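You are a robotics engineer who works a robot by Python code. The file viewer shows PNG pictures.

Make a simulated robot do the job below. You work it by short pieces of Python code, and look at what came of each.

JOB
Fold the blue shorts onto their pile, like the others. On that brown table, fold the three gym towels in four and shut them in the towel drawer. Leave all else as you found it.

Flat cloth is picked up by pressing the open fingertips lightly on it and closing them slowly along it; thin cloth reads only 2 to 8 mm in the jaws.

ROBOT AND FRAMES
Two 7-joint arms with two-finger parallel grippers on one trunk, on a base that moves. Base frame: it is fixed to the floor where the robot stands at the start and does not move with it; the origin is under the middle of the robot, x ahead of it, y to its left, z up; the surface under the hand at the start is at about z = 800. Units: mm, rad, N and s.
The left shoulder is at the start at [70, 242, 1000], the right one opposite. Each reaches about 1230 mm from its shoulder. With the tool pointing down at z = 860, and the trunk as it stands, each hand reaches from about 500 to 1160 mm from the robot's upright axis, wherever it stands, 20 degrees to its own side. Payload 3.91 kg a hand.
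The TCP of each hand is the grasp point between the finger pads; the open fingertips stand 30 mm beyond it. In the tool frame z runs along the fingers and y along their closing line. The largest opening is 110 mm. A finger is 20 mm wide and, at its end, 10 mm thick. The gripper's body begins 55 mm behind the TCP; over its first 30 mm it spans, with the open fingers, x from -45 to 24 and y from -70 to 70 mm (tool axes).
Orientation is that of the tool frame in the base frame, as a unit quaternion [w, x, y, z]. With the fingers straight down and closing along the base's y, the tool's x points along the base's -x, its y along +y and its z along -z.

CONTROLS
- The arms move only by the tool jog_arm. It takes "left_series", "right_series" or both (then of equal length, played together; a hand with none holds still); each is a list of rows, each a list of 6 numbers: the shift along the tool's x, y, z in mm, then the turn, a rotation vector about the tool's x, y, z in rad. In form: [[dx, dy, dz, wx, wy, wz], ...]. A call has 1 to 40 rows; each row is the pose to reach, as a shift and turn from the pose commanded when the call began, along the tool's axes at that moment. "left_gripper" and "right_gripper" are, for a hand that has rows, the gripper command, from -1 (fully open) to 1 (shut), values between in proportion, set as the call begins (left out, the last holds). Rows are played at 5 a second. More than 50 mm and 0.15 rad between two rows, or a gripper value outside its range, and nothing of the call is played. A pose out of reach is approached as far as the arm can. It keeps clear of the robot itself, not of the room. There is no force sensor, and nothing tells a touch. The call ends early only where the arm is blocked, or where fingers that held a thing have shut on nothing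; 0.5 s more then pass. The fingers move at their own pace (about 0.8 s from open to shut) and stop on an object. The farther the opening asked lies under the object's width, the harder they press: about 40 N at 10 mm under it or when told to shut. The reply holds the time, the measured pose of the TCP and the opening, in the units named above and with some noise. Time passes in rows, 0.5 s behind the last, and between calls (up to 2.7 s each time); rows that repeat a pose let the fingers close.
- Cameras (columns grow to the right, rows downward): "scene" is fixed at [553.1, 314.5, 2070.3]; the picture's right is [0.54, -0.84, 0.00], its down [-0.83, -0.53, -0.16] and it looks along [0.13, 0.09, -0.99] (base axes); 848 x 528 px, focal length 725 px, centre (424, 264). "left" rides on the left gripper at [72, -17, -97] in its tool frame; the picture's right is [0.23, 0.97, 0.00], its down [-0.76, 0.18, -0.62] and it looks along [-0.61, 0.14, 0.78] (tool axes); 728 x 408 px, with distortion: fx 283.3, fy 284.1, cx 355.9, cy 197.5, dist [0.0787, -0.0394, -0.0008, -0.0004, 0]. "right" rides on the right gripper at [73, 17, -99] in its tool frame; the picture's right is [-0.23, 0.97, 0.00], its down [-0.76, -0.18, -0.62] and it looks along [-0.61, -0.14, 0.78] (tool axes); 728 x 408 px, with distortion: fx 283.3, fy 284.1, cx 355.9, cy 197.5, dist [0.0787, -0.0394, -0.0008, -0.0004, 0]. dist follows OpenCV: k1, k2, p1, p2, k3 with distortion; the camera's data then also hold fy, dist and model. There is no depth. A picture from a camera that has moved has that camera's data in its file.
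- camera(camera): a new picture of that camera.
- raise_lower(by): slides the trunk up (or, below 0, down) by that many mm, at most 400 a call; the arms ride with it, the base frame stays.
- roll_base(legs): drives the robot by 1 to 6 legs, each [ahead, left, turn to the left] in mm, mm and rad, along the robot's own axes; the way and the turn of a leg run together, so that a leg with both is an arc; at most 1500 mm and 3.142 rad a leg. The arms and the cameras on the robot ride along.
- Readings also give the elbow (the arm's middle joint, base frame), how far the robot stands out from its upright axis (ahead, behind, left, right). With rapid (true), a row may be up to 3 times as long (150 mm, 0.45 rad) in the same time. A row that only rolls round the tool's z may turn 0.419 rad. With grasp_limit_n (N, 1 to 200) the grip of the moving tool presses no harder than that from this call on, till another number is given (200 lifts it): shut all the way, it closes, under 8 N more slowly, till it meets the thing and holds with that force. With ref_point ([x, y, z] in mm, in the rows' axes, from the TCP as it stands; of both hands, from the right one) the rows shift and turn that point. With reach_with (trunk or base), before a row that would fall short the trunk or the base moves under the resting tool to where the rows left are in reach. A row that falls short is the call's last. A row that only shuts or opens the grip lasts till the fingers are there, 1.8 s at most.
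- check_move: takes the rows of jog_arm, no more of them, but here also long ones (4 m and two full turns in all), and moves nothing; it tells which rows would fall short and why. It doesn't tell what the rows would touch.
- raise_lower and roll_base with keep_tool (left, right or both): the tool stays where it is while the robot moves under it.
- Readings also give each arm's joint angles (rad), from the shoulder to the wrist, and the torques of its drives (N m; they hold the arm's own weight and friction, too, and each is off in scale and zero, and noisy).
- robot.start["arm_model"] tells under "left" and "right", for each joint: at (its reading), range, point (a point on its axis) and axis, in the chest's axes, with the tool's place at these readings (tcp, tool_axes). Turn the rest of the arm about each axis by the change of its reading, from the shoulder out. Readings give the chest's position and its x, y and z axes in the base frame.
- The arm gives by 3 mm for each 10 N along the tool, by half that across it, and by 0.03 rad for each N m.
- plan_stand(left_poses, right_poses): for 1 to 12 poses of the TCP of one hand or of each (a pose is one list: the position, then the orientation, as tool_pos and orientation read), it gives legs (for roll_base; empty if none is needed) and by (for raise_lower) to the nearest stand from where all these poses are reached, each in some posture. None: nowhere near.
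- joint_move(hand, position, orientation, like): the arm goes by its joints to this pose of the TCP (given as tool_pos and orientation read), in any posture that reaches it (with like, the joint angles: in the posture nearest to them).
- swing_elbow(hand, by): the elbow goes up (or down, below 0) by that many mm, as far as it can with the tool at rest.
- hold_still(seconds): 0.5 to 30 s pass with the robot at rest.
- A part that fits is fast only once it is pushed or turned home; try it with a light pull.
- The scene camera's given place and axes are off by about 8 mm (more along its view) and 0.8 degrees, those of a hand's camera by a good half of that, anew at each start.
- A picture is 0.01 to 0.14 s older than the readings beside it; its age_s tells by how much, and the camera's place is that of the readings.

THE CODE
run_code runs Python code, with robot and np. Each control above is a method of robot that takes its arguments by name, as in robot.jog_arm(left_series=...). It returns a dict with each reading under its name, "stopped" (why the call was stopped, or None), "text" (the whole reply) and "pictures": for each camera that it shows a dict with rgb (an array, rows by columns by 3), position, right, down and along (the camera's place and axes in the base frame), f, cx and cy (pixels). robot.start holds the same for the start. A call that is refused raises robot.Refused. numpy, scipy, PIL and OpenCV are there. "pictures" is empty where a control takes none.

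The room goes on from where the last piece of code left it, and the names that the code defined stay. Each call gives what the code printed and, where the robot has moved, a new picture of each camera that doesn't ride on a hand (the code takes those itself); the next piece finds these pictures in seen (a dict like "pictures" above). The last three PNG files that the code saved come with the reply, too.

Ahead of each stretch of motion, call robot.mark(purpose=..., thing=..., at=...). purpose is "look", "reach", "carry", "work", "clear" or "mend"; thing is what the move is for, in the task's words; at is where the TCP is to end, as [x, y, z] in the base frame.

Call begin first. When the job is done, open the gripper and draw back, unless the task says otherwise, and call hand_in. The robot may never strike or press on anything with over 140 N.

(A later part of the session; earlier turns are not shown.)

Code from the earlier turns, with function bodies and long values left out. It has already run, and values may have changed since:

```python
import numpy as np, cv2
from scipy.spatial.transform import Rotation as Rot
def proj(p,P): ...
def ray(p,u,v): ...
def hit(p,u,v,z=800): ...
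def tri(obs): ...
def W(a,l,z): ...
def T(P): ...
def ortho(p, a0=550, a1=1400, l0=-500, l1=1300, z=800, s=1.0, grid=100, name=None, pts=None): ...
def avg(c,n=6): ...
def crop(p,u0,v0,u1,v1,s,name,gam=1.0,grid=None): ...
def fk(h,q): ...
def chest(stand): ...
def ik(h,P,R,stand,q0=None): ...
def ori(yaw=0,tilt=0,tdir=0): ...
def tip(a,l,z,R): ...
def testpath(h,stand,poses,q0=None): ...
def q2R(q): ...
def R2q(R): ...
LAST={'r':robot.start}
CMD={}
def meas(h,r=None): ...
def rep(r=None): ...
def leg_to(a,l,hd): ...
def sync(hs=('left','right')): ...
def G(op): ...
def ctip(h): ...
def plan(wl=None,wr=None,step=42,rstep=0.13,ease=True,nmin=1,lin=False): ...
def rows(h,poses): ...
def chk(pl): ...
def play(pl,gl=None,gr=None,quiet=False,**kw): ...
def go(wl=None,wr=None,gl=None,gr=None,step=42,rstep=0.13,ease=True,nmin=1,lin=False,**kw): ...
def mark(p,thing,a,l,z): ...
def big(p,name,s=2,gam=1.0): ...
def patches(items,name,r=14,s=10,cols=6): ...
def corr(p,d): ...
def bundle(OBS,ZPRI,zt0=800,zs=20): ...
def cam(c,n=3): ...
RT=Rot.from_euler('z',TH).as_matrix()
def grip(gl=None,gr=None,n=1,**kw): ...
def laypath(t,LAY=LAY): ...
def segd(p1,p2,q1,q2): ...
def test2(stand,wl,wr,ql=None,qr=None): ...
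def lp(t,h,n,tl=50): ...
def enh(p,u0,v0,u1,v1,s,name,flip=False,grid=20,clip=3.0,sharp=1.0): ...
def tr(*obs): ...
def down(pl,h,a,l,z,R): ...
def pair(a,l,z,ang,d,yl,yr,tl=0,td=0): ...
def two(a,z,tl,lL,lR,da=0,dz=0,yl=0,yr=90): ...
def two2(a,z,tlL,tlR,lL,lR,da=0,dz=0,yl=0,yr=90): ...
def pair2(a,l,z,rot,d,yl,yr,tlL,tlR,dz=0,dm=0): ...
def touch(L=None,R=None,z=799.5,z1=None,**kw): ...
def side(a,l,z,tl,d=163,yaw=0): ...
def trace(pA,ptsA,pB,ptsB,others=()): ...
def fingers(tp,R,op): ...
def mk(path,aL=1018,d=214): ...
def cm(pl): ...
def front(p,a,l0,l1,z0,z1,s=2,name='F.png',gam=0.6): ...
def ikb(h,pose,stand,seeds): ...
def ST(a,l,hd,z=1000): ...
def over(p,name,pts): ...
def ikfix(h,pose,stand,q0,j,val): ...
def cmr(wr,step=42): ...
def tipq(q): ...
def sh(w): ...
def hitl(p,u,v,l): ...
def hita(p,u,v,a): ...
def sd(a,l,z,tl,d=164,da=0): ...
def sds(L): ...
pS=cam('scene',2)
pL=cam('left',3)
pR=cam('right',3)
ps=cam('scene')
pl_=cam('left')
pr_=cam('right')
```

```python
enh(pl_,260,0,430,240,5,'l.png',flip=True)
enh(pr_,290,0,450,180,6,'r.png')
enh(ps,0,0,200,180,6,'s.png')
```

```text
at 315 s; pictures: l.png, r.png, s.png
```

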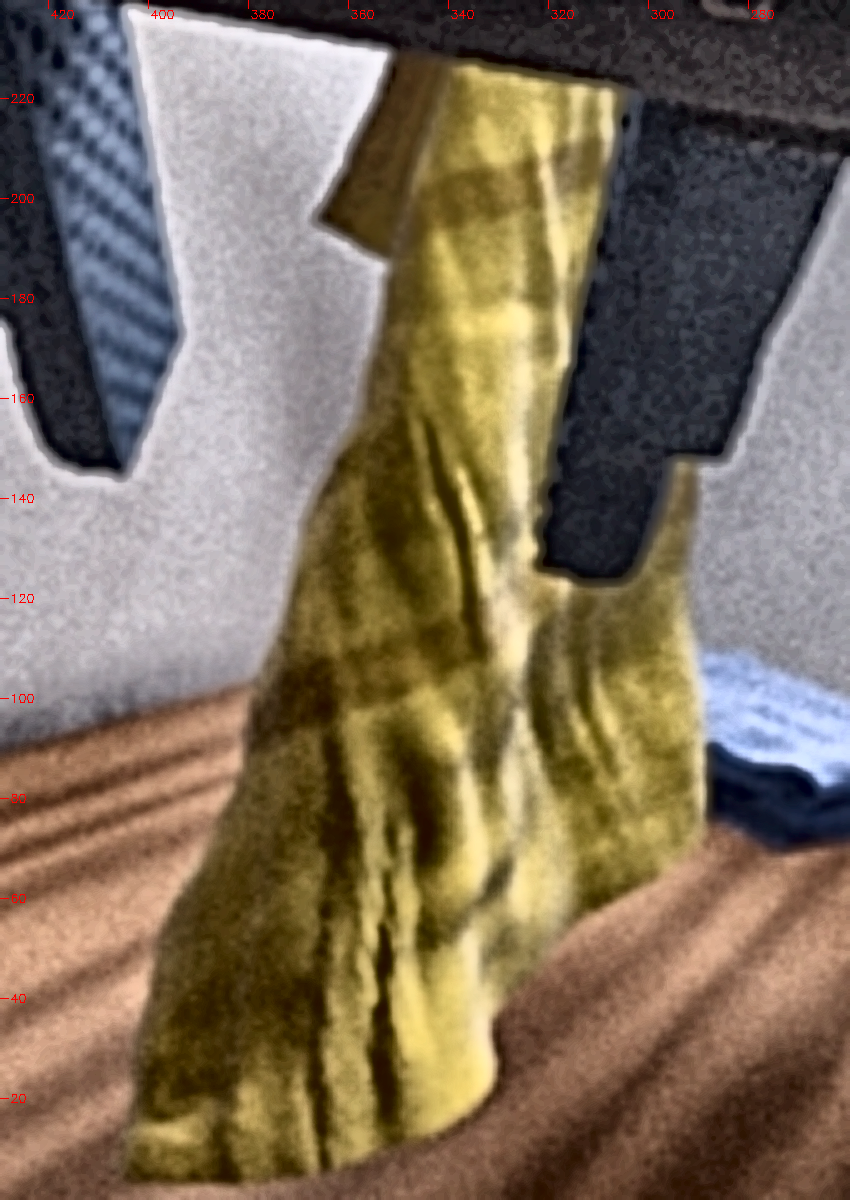

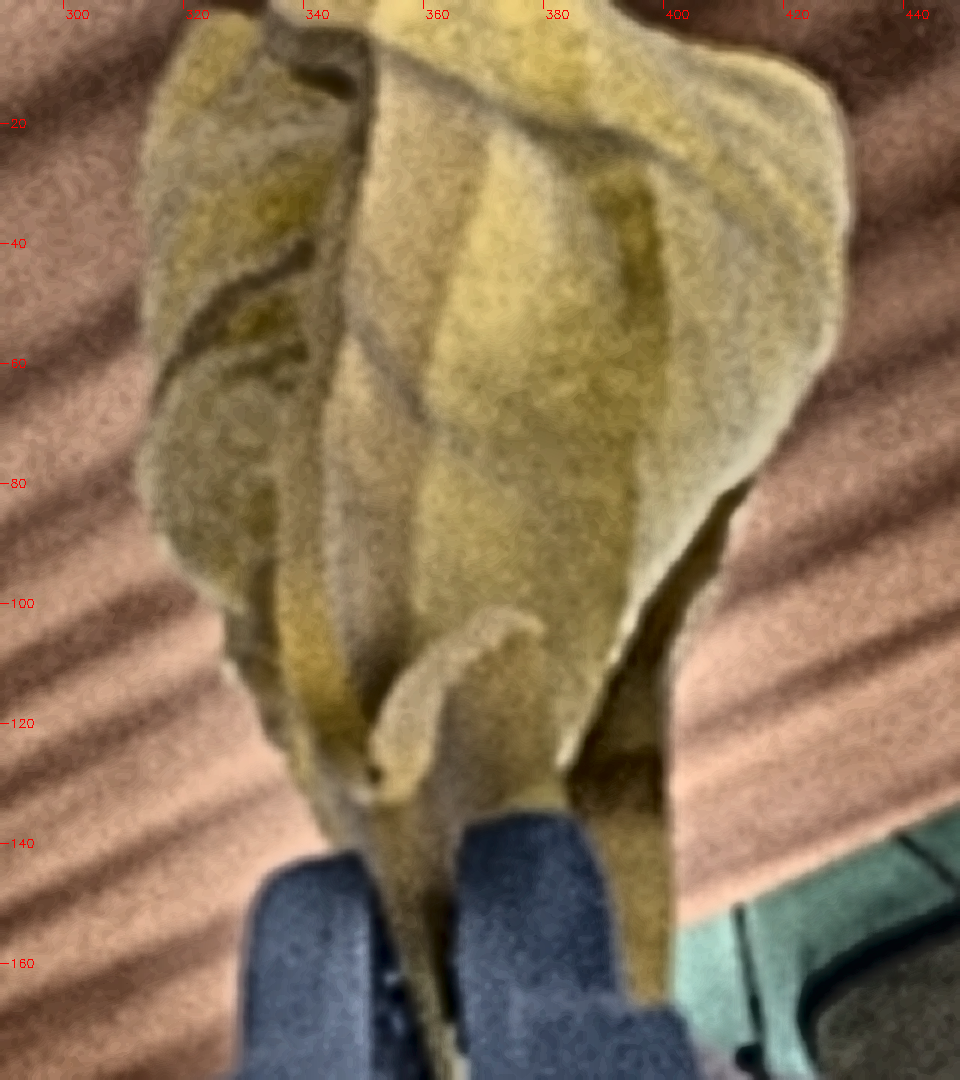

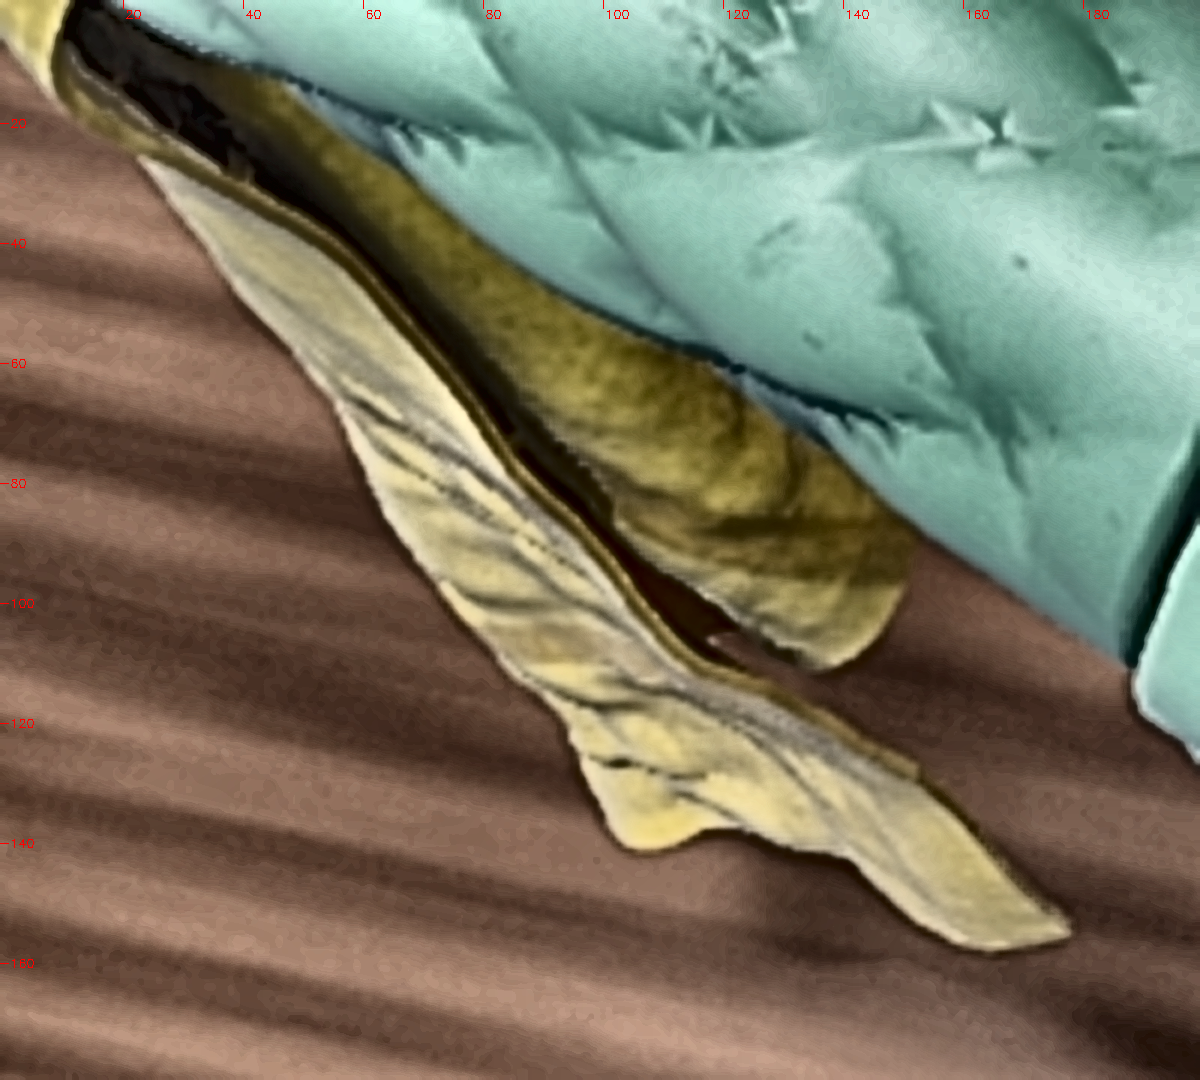

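```python
A1=tr((pl_,366.5,195.5),(pr_,352,7))
def rayT(p,u,v):
    d=ray(p,u,v); 
    return d
for z in (1100,1110,1120,1130):
    print(z,[hit(pr_,u,v,z) for u,v in ((352,7),(372,20),(400,27))])
print([hitl(pl_,366.5,195.5,l) for l in (620,640,660,680)])
```

```text
[1008.9  637.7 1114.6] [[-8.3, -1.3], [-12.1, -9.1]]
1100 [array([ 718.31116687,  935.46496516, 1100.        ]), array([ 704.39799549,  916.47184135, 1100.        ]), array([ 693.79700244,  887.77999274, 1100.        ])]
1110 [array([ 719.23073146,  935.25852551, 1110.        ]), array([ 705.71181712,  916.80360918, 1110.        ]), array([ 695.41122405,  888.92480048, 1110.        ])]
1120 [array([ 720.15029604,  935.05208587, 1120.        ]), array([ 707.02563876,  917.13537702, 1120.        ]), array([ 697.02544565,  890.06960823, 1120.        ])]
1130 [array([ 721.06986062,  934.84564622, 1130.        ]), array([ 708.33946039,  917.46714486, 1130.        ]), array([ 698.63966725,  891.21441597, 1130.        ])]
[array([1035.02107998,  620.        , 1115.11031676]), array([1023.27712357,  640.        , 1114.20081852]), array([1011.53316717,  660.        , 1113.29132029]), array([ 999.78921076,  680.        , 1112.38182205])]
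at 315 s; pictures: none, as the robot has not moved
```

```python
pl0=pl_; 
def planehit(p,u,v,P0,n):
    d=RT.T@ray(p,u,v); o=T(p['position']); return o+d*((P0-o)@n)/(d@n)
Aq=np.array([1013,657,1113.5]); n=np.array([np.cos(np.radians(130)),np.sin(np.radians(130)),0])
for uv in ((366.5,195.5),(352,187),(359,211),(352,229)):
    X=planehit(pl_,*uv,Aq,n); print(uv,X.round(1),(X-Aq).round(1))
wl=[(968,800,1150,ori(-85,63,-85))]; wr=[(960,641,1335,ori(218))]
pl=plan(wl,wr,step=30,rstep=0.11); print(len(pl['left']),cm(pl))
print(robot.start['arm_model']['right'])
```

```text
(366.5, 195.5) [1013.2  657.2 1113.4] [ 0.2  0.2 -0.1]
(352, 187) [ 993.8  640.9 1104.9] [-19.2 -16.1  -8.6]
(359, 211) [1007.9  652.7 1139.6] [-5.1 -4.3 26.1]
(352, 229) [1003.7  649.2 1169.7] [-9.3 -7.8 56.2]
10 every row is in reach
{'at': [1.85738, 0.42342, -1.47445, 1.88705, 1.88112, -1.68494, 1.49435], 'range': [[-1.15192, 2.96706], [-0.40143, 2.56563], [-2.56563, 2.56563], [0.03491, 2.51327], [-2.86234, 2.86234], [-2.00713, 2.00713], [-3.00197, 3.00197]], 'point': [[62.2, -160.0, 0.6], [62.2, -246.6, 0.2], [203.7, -313.5, 42.9], [547.5, -435.8, 150.3], [594.3, -281.8, 181.6], [619.5, 54.2, 223.0], [620.3, 54.6, 168.0]], 'axis': [[0.0, -1.0, -0.0041], [0.2902, 0.004, -0.957], [0.8724, -0.412, 0.2629], [-0.3267, -0.0915, 0.9407], [0.0741, 0.9898, 0.122], [0.997, -0.0764, 0.0141], [0.0147, 0.0072, -0.9999]], 'slides': [False, False, False, False, False, False, False], 'tcp': [622.3, 55.6, 33.0], 'tool_axes': [[-0.9999, 0.0, -0.0147], [-0.0001, 1.0, 0.0072], [0.0147, 0.0072, -0.9999]]}
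at 315 s; pictures: scene
```

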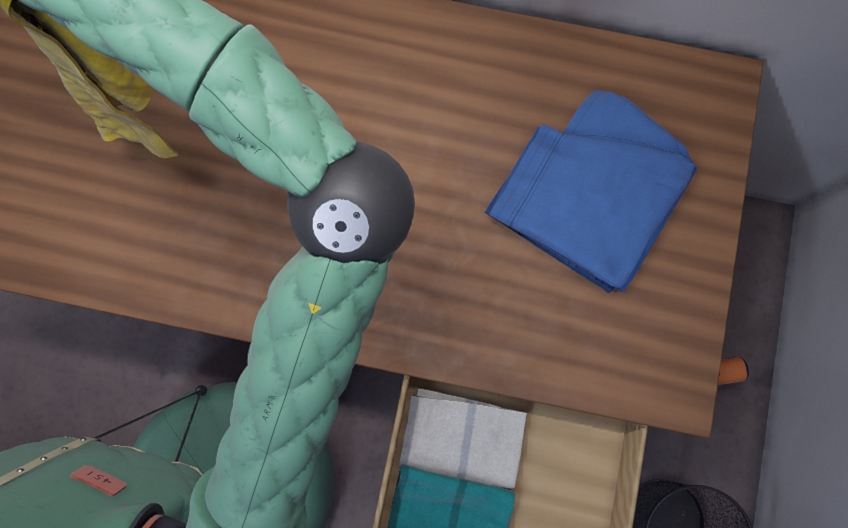

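```python
mark('reach','yellow gym towel',968,795,1148)
wl=[(966,795,1150,ori(-85,67,-85))]; wr=[(960,641,1335,ori(218))]
pl=plan(wl,wr,step=30,rstep=0.1); print(cm(pl))
play(pl)
pl1=cam('left'); pr1=cam('right'); big(pl1,'l.png',2); enh(pr1,290,0,450,180,5,'r.png')
```

```text
every row is in reach
t=318.0 stopped=None
 left: tip [ 965.4  796.8 1150.7] open 43.4 q [ 1.79  1.24 -1.59  1.92  2.63 -0.94 -1.04] elb [ 536. 1285. 1165.] err [-0.7  1.8  0.7]
 right: tip [ 960.4  642.1 1334.5] open 4.4 q [ 2.14  0.25 -1.5   1.41  2.09 -1.84 -2.57] elb [ 760.  198. 1409.] err [ 0.5  1.1 -0.5]
 base [247. 549.] hd -0.8 chestz 1119.6
at 319 s; pictures: scene, l.png, r.png
```

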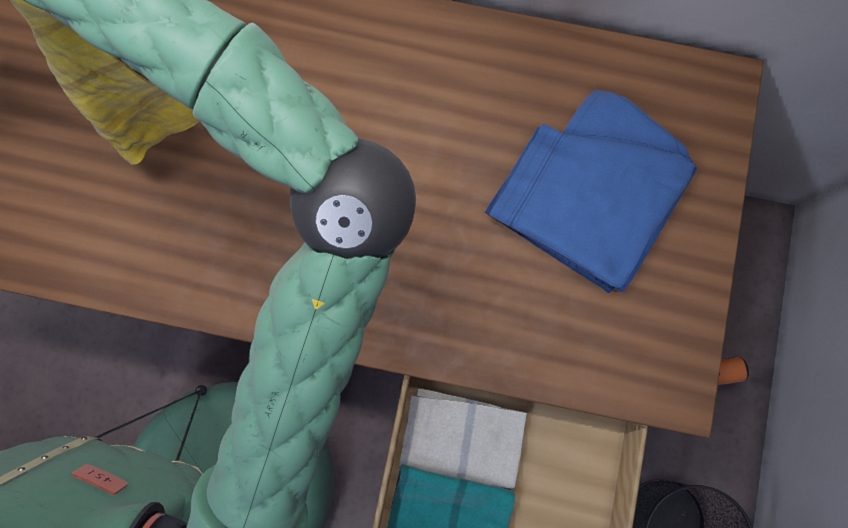

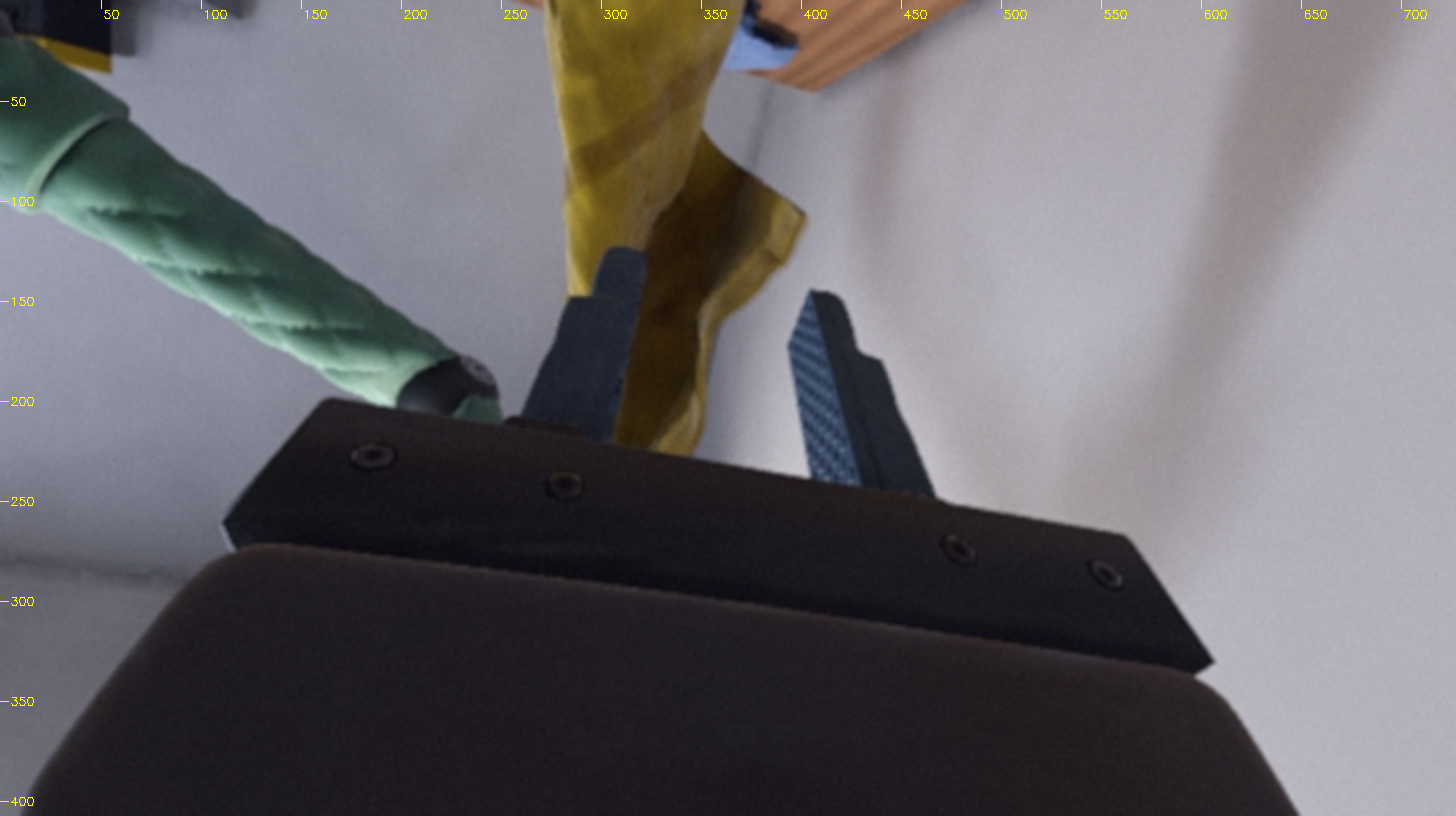

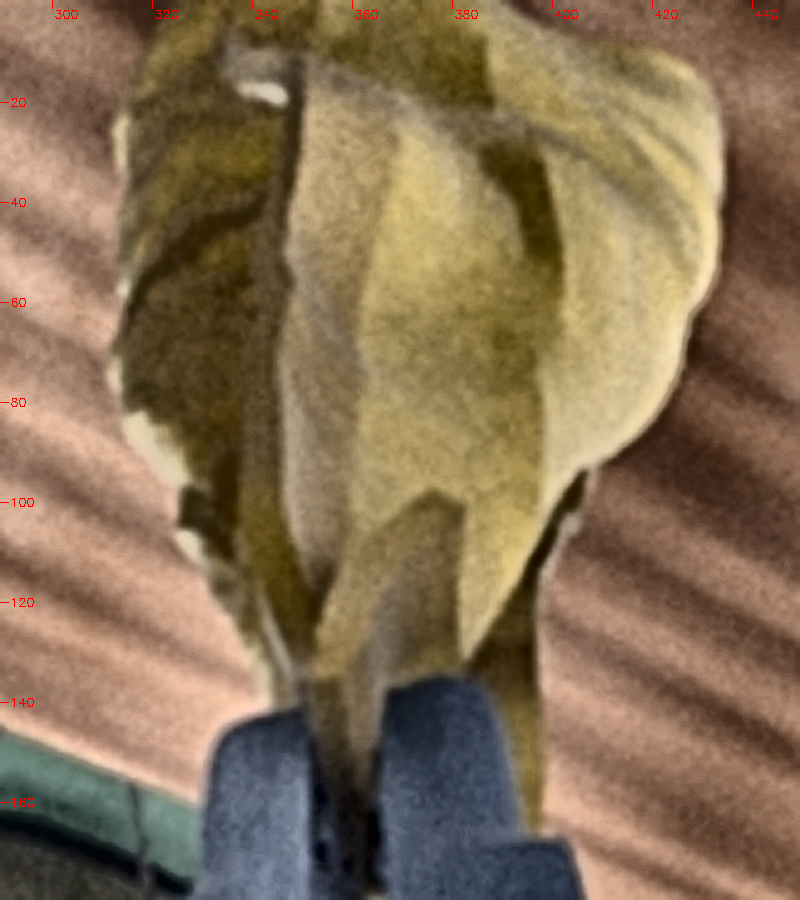

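```python
pl1b=cam('left'); pr1b=cam('right')
enh(pl1b,270,0,430,240,5,'l.png',flip=True)
enh(pr1b,290,0,450,180,5,'r.png')
def rotcam(p,deg,c=(960,641)):
    q=dict(p); Rz=Rot.from_euler('z',deg,degrees=True).as_matrix(); C=W(c[0],c[1],0)
    q['position']=Rz@(p['position']-C)+C
    for k in ('right','down','along'): q[k]=Rz@p[k]
    return q
for dg in (45,53):
    tr((rotcam(pl0,dg),366.5,195.5),(pl1b,402,107))
print([hitl(pl1b,402,107,l).round(1) for l in (640,660,680,700)])
print([T(hit(pr1b,351,10,z)).round(1) for z in (1100,1120,1150,1180)])
```

```text
[1020.5  681.1 1115. ] [[-0.0, 0.1], [0.1, -0.2]]
[1018.1  688.7 1115.4] [[-0.1, 0.3], [0.2, -0.5]]
[array([1034. ,  640. , 1112.2]), array([1027.4,  660. , 1113.7]), array([1020.9,  680. , 1115.2]), array([1014.3,  700. , 1116.7])]
[array([ 987.5,  665. , 1100. ]), array([ 989.5,  665.7, 1120. ]), array([ 992.6,  666.7, 1150. ]), array([ 995.6,  667.7, 1180. ])]
at 319 s; pictures: l.png, r.png
```

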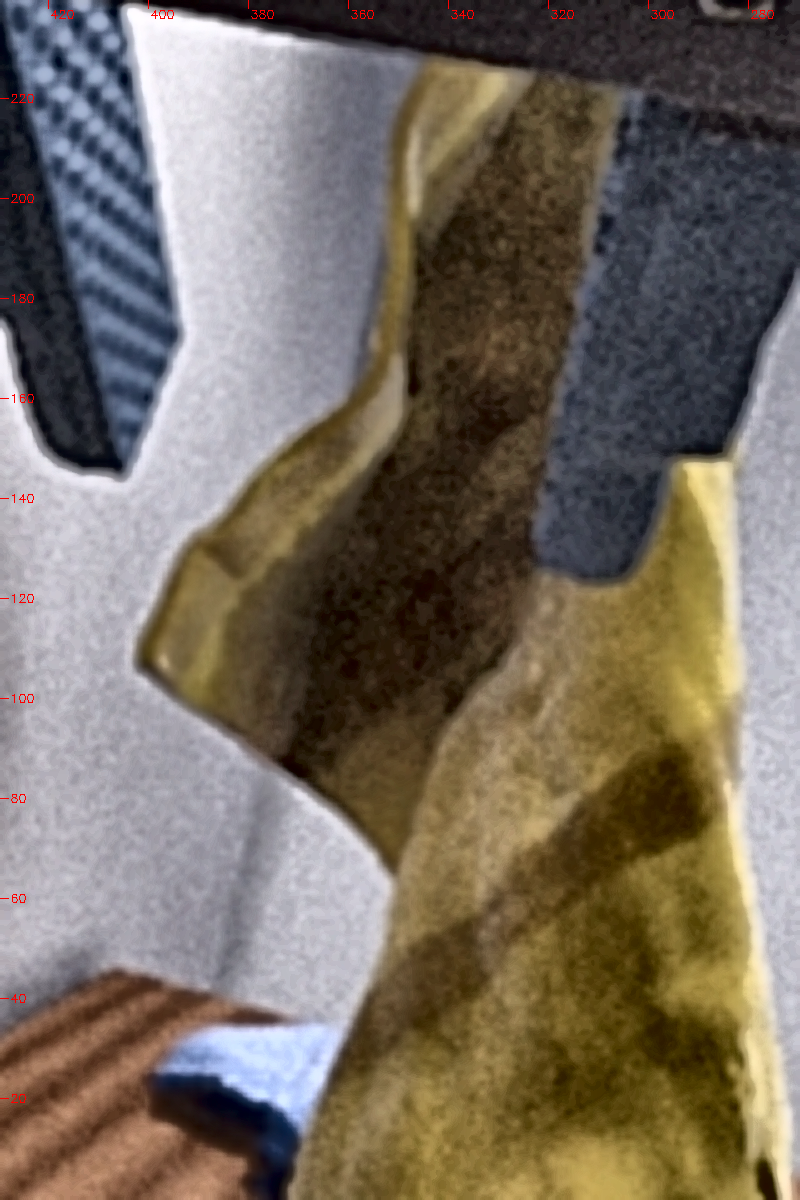

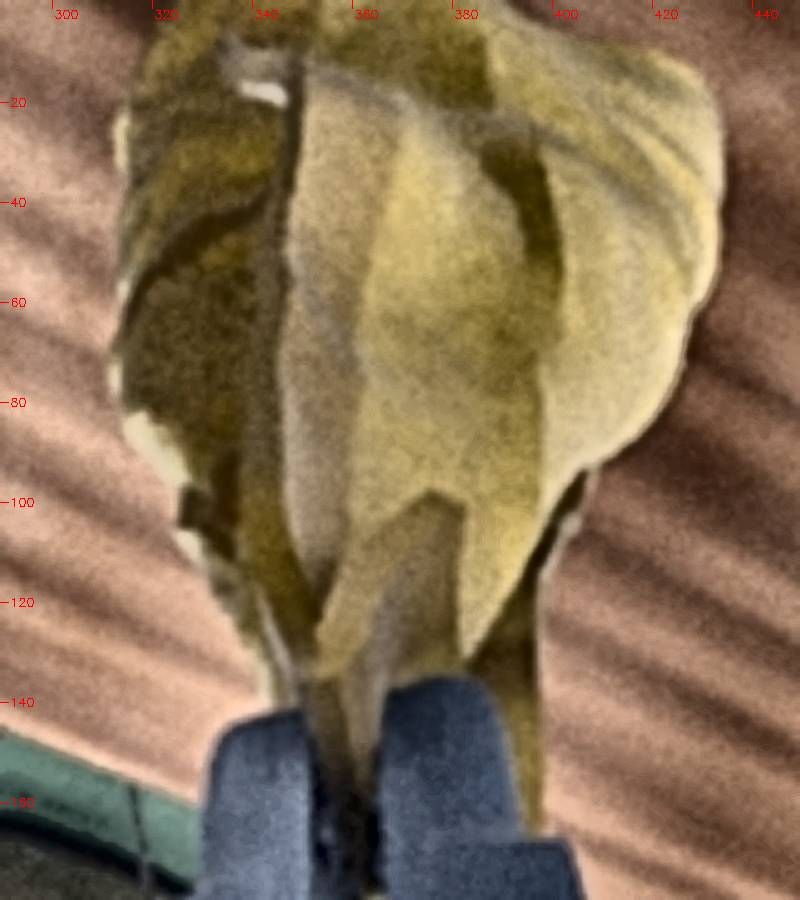

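```python
p0r=rotcam(pl0,52)
Ac=tr((p0r,366.5,195.5),(pl1b,402,107))
def edir(p,uv0,uv1,q,w0,w1):
    n1=np.cross(ray(p,*uv0),ray(p,*uv1)); n2=np.cross(ray(q,*w0),ray(q,*w1)); n1/=np.linalg.norm(n1); n2/=np.linalg.norm(n2)
    d=np.cross(n1,n2); s=np.linalg.norm(d); d=RT.T@d/s
    if (proj(q,W(*(Ac+20*d)))-np.array(w0))@(np.array(w1)-np.array(w0))<0: d=-d
    return d,s
dl,s=edir(p0r,(366.5,195.5),(352,187),pl1b,(402,107),(374,87)); print(dl,s,np.degrees(np.arctan2(dl[1],dl[0])),np.degrees(np.arcsin(dl[2])))
ds,s=edir(p0r,(366.5,195.5),(359,211),pl1b,(402,107),(391,131)); print(ds,s,np.degrees(np.arctan2(ds[1],ds[0])),np.degrees(np.arcsin(ds[2])))
print('angle',np.degrees(np.arccos(dl@ds)),'normal',np.cross(dl,ds))
for k in (10,20,30,40,50,60): print(k,proj(pl1b,W(*(Ac+k*dl))).round(),proj(p0r,W(*(Ac+k*dl))).round(),proj(pr1b,W(*(Ac+k*dl))).round())
# short edge points, by epipolar match
for uv in ((391,131),(375,150),(358,162),(352,170),(351,200),(346,226)):
    best=None
    for l in np.arange(620,720,1.):
        X=hitl(pl1b,*uv,l); u,v=proj(p0r,W(*X)); ue=np.interp(v,[195.5,211,229,260],[366.5,359,352,340])
        if best is None or abs(u-ue)<best[0]: best=(abs(u-ue),X,v)
    print(uv,best[1].round(),round(best[2]),proj(pr1b,W(*best[1])).round())
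```

```text
[1018.4  687.7 1115.3] [[-0.1, 0.2], [0.1, -0.5]]
[-0.467536   -0.82420947 -0.31951343] 0.28279164285159014 -119.56424206510201 -18.633501821142872
[-0.12458682 -0.23913139  0.96296122] 0.8981067429676931 -117.51939527359976 74.35715781941914
angle 92.99999470814807 normal [-0.87008744  0.4900262   0.00911689]
10 [395. 102.] [362. 193.] [348. -28.]
20 [389.  97.] [357. 190.] [354. -18.]
30 [383.  93.] [352. 187.] [360.  -7.]
40 [377.  89.] [347. 184.] [365.   2.]
50 [372.  85.] [342. 181.] [370.  11.]
60 [366.  81.] [337. 178.] [375.  20.]
(391, 131) [1015.  682. 1138.] 208 [346. -32.]
(375, 150) [1005.  679. 1159.] 220 [343. -14.]
(358, 162) [ 992.  678. 1173.] 230 [337.   8.]
(352, 170) [ 988.  677. 1182.] 236 [336.  15.]
(351, 200) [ 995.  671. 1214.] 253 [346.  15.]
(346, 226) [ 995.  672. 1243.] 271 [343.  20.]
at 319 s; pictures: none, as the robot has not moved
```

```python
RL=ori(-115,70,-115); fz=RT.T@RL[:,2]
Gp=Ac+18*ds+27*dl; pre=Gp-52*fz; print(Gp,pre,fz)
pl=plan([(*(Gp-95*fz+[-10,3,0]),ori(-105,69,-105)),(*pre,RL)],None,step=30,rstep=0.11); 
pl2=plan([(*pre,RL),(*Gp,RL)],None); print(cm(pl2))
mark('reach','yellow gym towel',*Gp)
play(pl)
pl2_=cam('left'); enh(pl2_,260,20,460,240,4,'l.png',flip=True)
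print(proj(pl2_,W(*Ac)),proj(pl2_,W(*Gp)))
```

```text
[1003.50393208  661.17116815 1124.05555377] [1024.1547577   705.45700661 1141.84060122] [-0.39713126 -0.85165074 -0.34202014]
every row is in reach
t=320.8 stopped=None
 left: tip [1023.9  707.1 1142.3] open 43.4 q [ 1.42  0.85 -1.13  1.56  2.61 -1.45 -1.19] elb [ 709. 1166. 1076.] err [-0.2  1.6  0.5]
 right: tip [ 960.5  642.3 1334.6] open 4.4 q [ 2.14  0.25 -1.5   1.41  2.09 -1.84 -2.57] elb [ 759.  199. 1410.] err [ 0.5  1.3 -0.4]
 base [247. 549.] hd -0.8 chestz 1117.6
[372.02630047  99.81441564] [360.08078997 112.18420282]
at 322 s; pictures: scene, l.png
```

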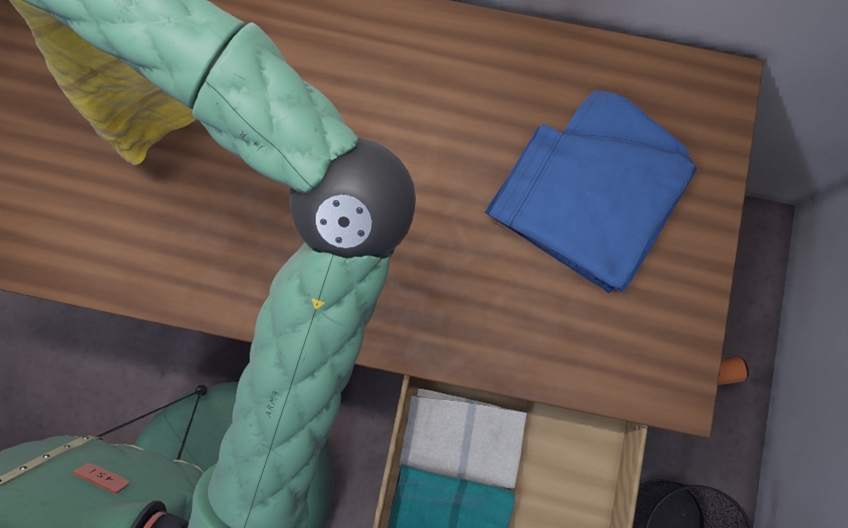

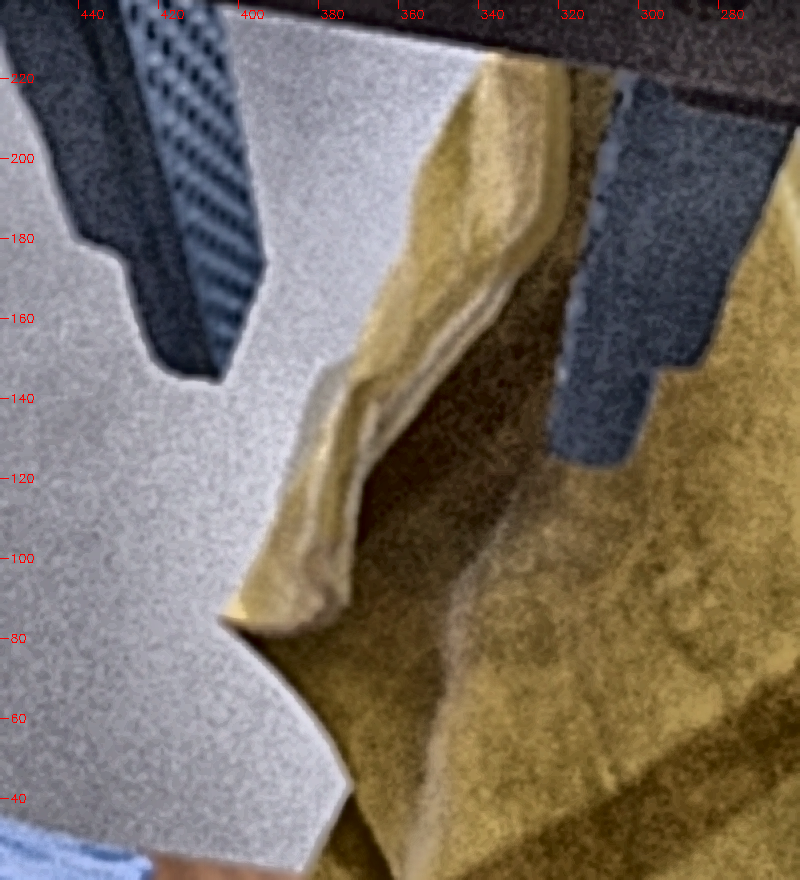

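```python
pl2b=cam('left',5); enh(pl2b,310,30,430,200,7,'l.png',flip=True,grid=10,clip=2.0,sharp=0.7); enh(pl1b,320,50,420,200,8,'l1.png',flip=True,grid=10,clip=2.0,sharp=0.7)
B=tr((pl1b,402,107),(pl2_,405,85))
C=tr((pl1b,387,97),(pl2_,373,89))
K=tr((pl1b,382,124),(pl2_,368,123))
def totool(h,X):
    P,R=meas(h); return (R.T@(W(*X)-P)-[0,0,30]).round(1)
for X in (B,C,K): print(totool('left',X),proj(p0r,W(*X)).round(),proj(pr1b,W(*X)).round())
```

```text
[1028.4  658.2 1107.6] [[1.9, -6.1], [-2.7, 9.8]]
[1009.3  662.4 1108.3] [[0.0, -0.1], [-0.0, 0.1]]
[1010.9  660.9 1131.7] [[0.3, -2.1], [-0.4, 3.1]]
[18.1 24.7 51.8] [352. 188.] [376. -34.]
[16.   5.6 55.6] [352. 189.] [363. -13.]
[-6.2  7.7 48.2] [349. 202.] [366. -12.]
at 322 s; pictures: l.png, l1.png
```

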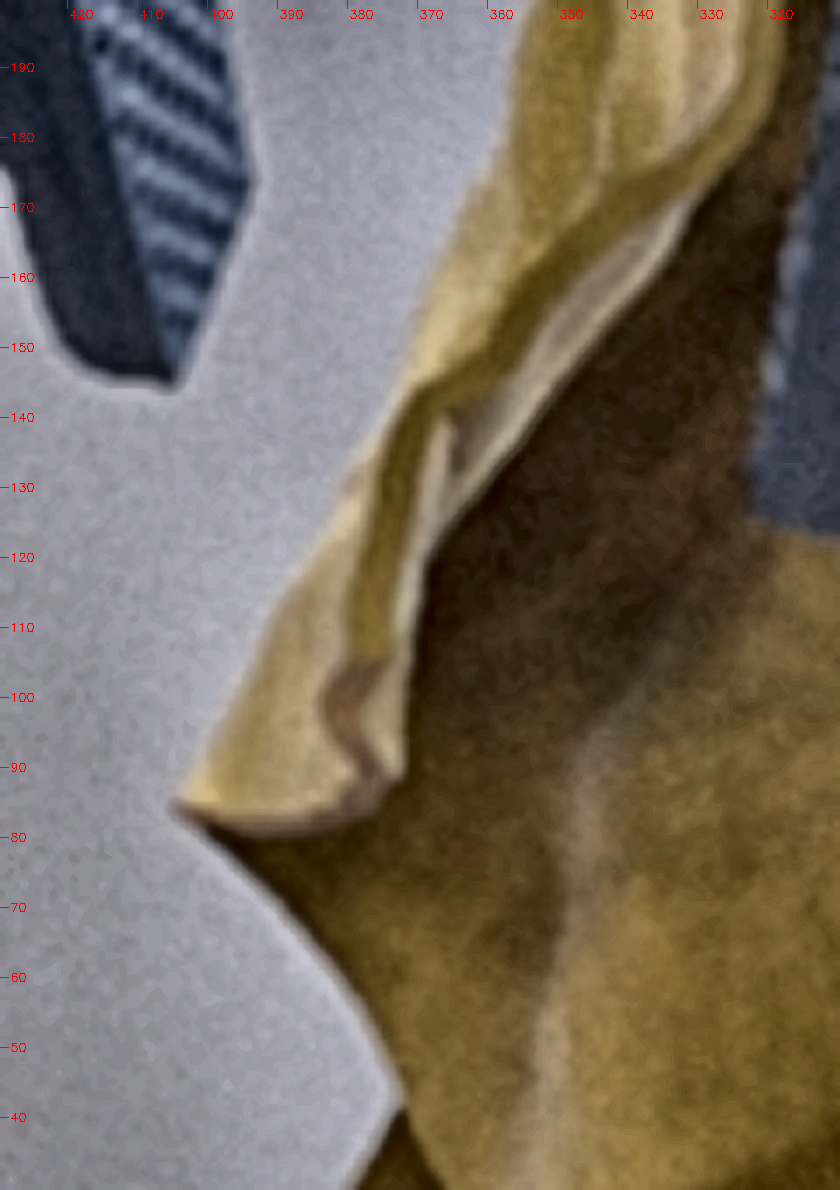

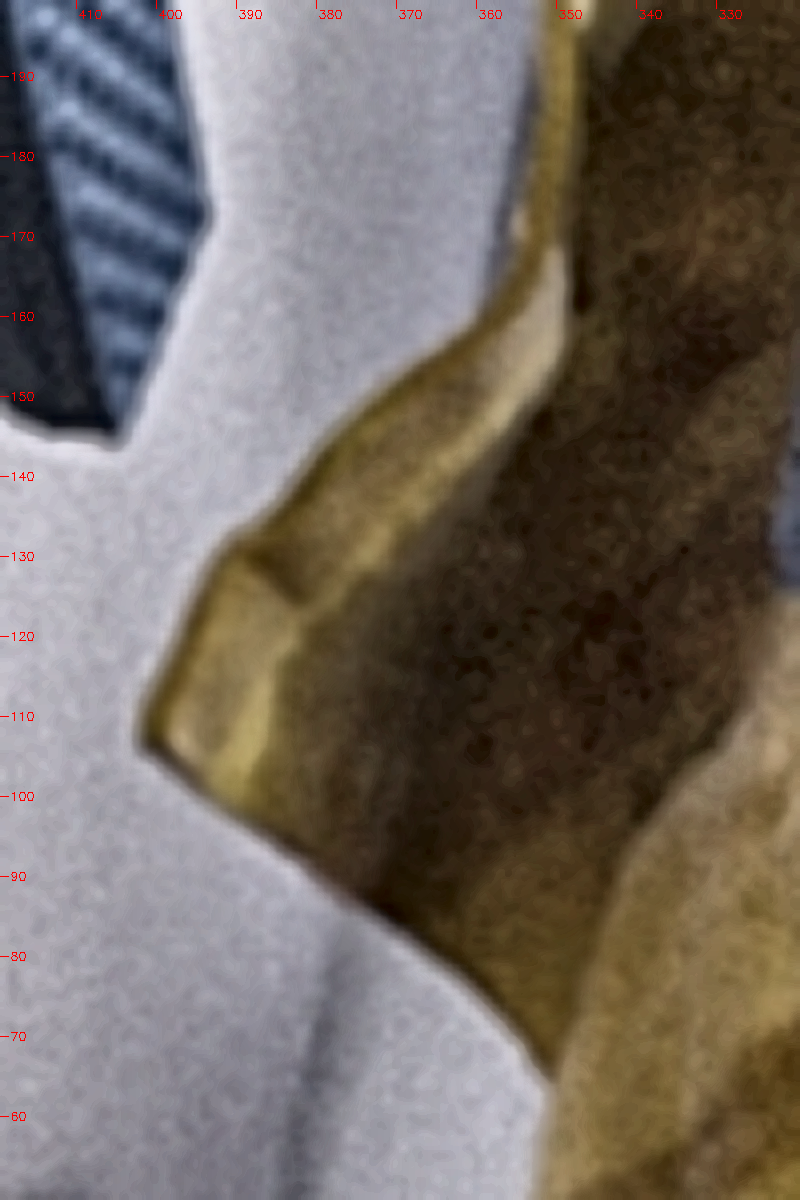

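```python
C=tr((pl1b,401,107),(pl2b,377,105))
K=tr((pl1b,390,131),(pl2b,369,143))
S=tr((pl1b,388,97),(pl2b,376,88))
best=[]
for u,v in ((384,93.5),(378,89),(372,85.5),(366,81),(360,76.5)):
    X,e=tri(((pl1b,u,v),(pl2b,405,85))); best.append((np.abs(e).sum(),T(X)));print(u,v,T(X).round(),e)
B=min(best,key=lambda x:x[0])[1]
for X in (C,K,S,B): print(totool('left',X),proj(p0r,W(*X)).round(),proj(pr1b,W(*X)).round())
```

```text
[1019.8  680.7 1116.4] [[-0.2, 1.1], [0.2, -1.7]]
[1017.8  672.3 1139.7] [[-0.1, 1.4], [0.2, -2.1]]
[1010.7  660.9 1107.5] [[0.1, -0.5], [-0.1, 0.7]]
384 93.5 [1018.  612. 1099.] [array([ 0.4, -1.6]), array([-0.5,  2.3])]
378 89 [1014.  594. 1096.] [array([ 0. , -0.1]), array([-0.,  0.])]
372 85.5 [1010.  576. 1093.] [array([-0.2,  1. ]), array([ 0.3, -1.4])]
366 81 [1006.  556. 1089.] [array([-0.4,  2.6]), array([ 0.6, -3.5])]
360 76.5 [1000.  534. 1085.] [array([-0.5,  4.2]), array([ 0.7, -5.5])]
[15.6  7.3 33. ] [362. 196.] [350. -37.]
[-9.2  9.1 33. ] [355. 208.] [357. -28.]
[16.5  7.5 56.6] [351. 188.] [365. -14.]
[  7.4  39.1 115.7] [316. 174.] [423.  15.]
at 322 s; pictures: none, as the robot has not moved
```

```python
P,R=CMD['left']; Pm,Rm=meas('left')
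tp=T(Pm+Rm@np.array([-1.5,7.5,30+33+26])); print(tp)
mid=T(Pm+Rm@np.array([-1.,6.5,30+26]))
mark('reach','yellow gym towel',*tp)
go([(*mid,RL),(*tp,RL)],None,step=26,ease=False)
grip(gl=0,grasp_limit_n=30)
pl3=cam('left'); enh(pl3,260,20,460,240,4,'l.png',flip=True,clip=2)
```

```text
[1007.0632098   653.22104232 1123.5637229 ]
t=322.9 stopped=None
 left: tip [1007.   654.5 1123.8] open 43.4 q [ 1.39  0.81 -1.14  1.63  2.58 -1.36 -1.17] elb [ 719. 1153. 1066.] err [-0.1  1.3  0.3]
 right: tip [ 960.1  642.5 1334.8] open 4.4 q [ 2.14  0.25 -1.51  1.41  2.09 -1.84 -2.57] elb [ 760.  199. 1411.] err [ 0.2  1.6 -0.2]
 base [247. 549.] hd -0.8 chestz 1120.0
t=325.1 stopped=None
 left: tip [1007.1  654.6 1123.8] open 2.9 q [ 1.39  0.81 -1.14  1.63  2.58 -1.36 -1.17] elb [ 720. 1153. 1064.] err [0.1 1.5 0.2]
 right: tip [ 960.3  642.6 1334.7] open 4.4 q [ 2.14  0.25 -1.51  1.41  2.09 -1.84 -2.57] elb [ 760.  199. 1411.] err [ 0.3  1.6 -0.3]
 base [247. 549.] hd -0.8 chestz 1120.0
at 325 s; pictures: scene, l.png
```

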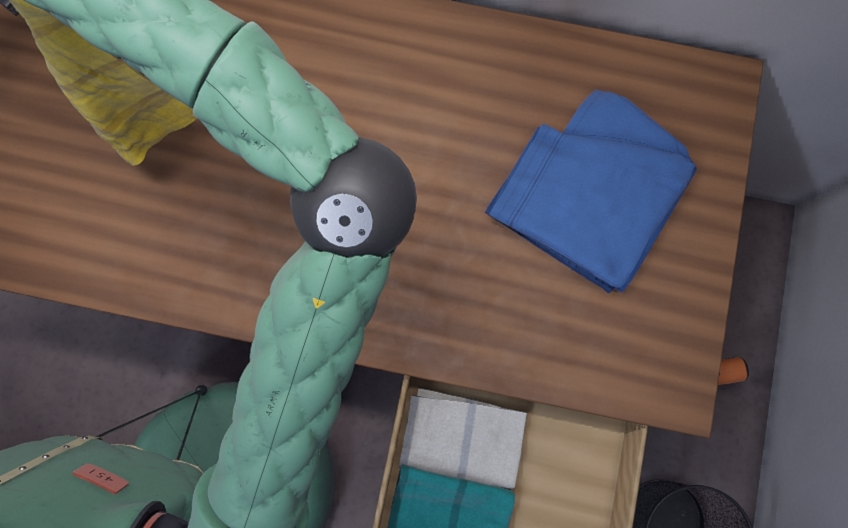

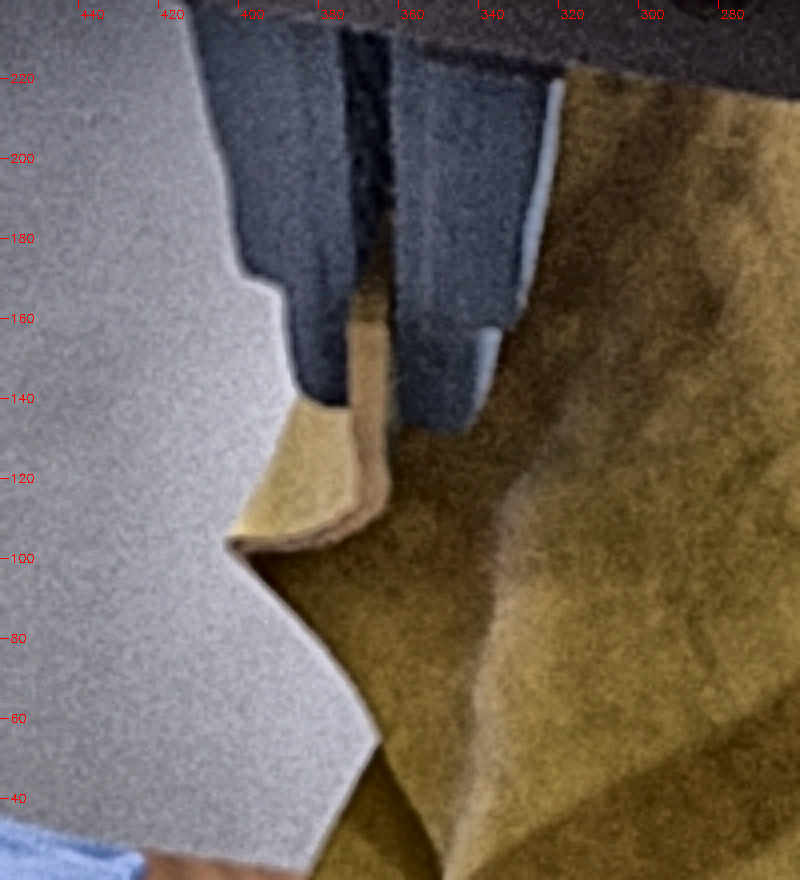

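```python
wl=[(1058,678,1165,ori(-130,50,-125)),(1078,712,1222,ori(-160,22,-140)),(1074,735,1262,ori(-180))]
wr=[(940,660,1335,ori(185)),(895,700,1312,ori(135)),(864,735,1256,ori(90))]
pl=plan(wl,wr,step=30,rstep=0.12); print(len(pl['left']),cm(pl))
print([round(np.linalg.norm((a[0]+30*a[1][:,2])-(b[0]+30*b[1][:,2]))) for a,b in zip(pl['left'],pl['right'])])
def mk2(path,aL=1074,d=212,yl=-180):
    wl=[(aL,l,z,ori(yl,tl,90)) for l,z,tl,trr,dz,dm in path]
    wr=[(aL-d,l+dm,z+dz,ori(90,trr,90)) for l,z,tl,trr,dz,dm in path]
    return wl,wr
path=[(702,1208,3,1,-10,0),(612,1145,10,3,-10,4),(498,1022,18,6,-8,10),(382,892,25,8,-5,15),(305,834,29,9,-2,18),(265,814,30,9,0,18)]
w1,w2=mk2(path)
plx=plan(wl+w1,wr+w2,step=60,rstep=0.2); print(len(plx['left']),robot.check_move(**{h+'_series':rows(h,p[:40]) for h,p in plx.items()})['text'][:600])
```

```text
20 every row is in reach
[215, 212, 210, 209, 208, 207, 206, 205, 204, 204, 204, 204, 204, 204, 204, 204, 205, 207, 209, 210]
24 every row is in reach
at 325 s; pictures: scene
```

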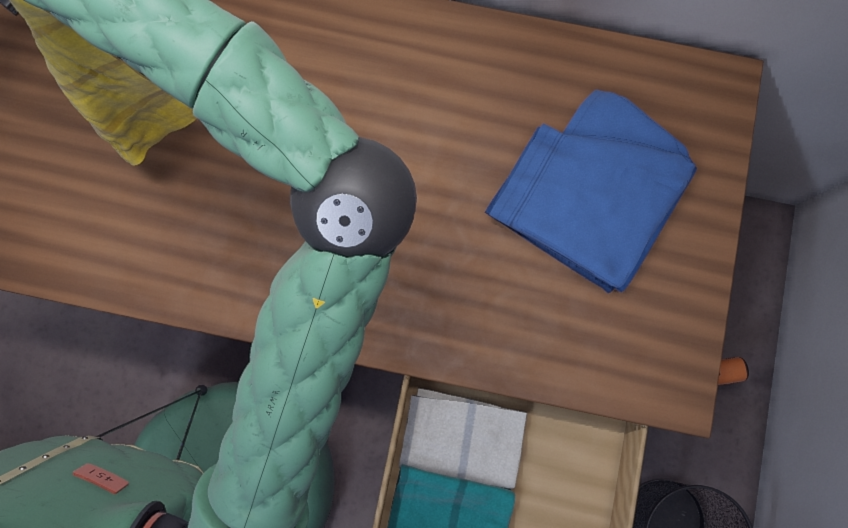

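```python
mark('carry','yellow gym towel',1074,735,1262)
play(pl)
pl4=cam('left'); pr4=cam('right'); big(pl4,'l.png',2); big(pr4,'r.png',2)
```

```text
t=330.2 stopped=None
 left: tip [1072.8  736.6 1262.4] open 2.9 q [ 2.06  0.64 -1.61  1.45  1.93 -1.86 -2.27] elb [ 729. 1075. 1335.] err [-1.2  1.6  0.4]
 right: tip [ 864.4  736.3 1255.9] open 4.2 q [ 2.43  0.13 -1.88  1.61  2.42 -1.43 -0.3 ] elb [ 674.  265. 1524.] err [ 0.4  1.4 -0.1]
 base [247. 549.] hd -0.8 chestz 1119.9
at 332 s; pictures: scene, l.png, r.png
```

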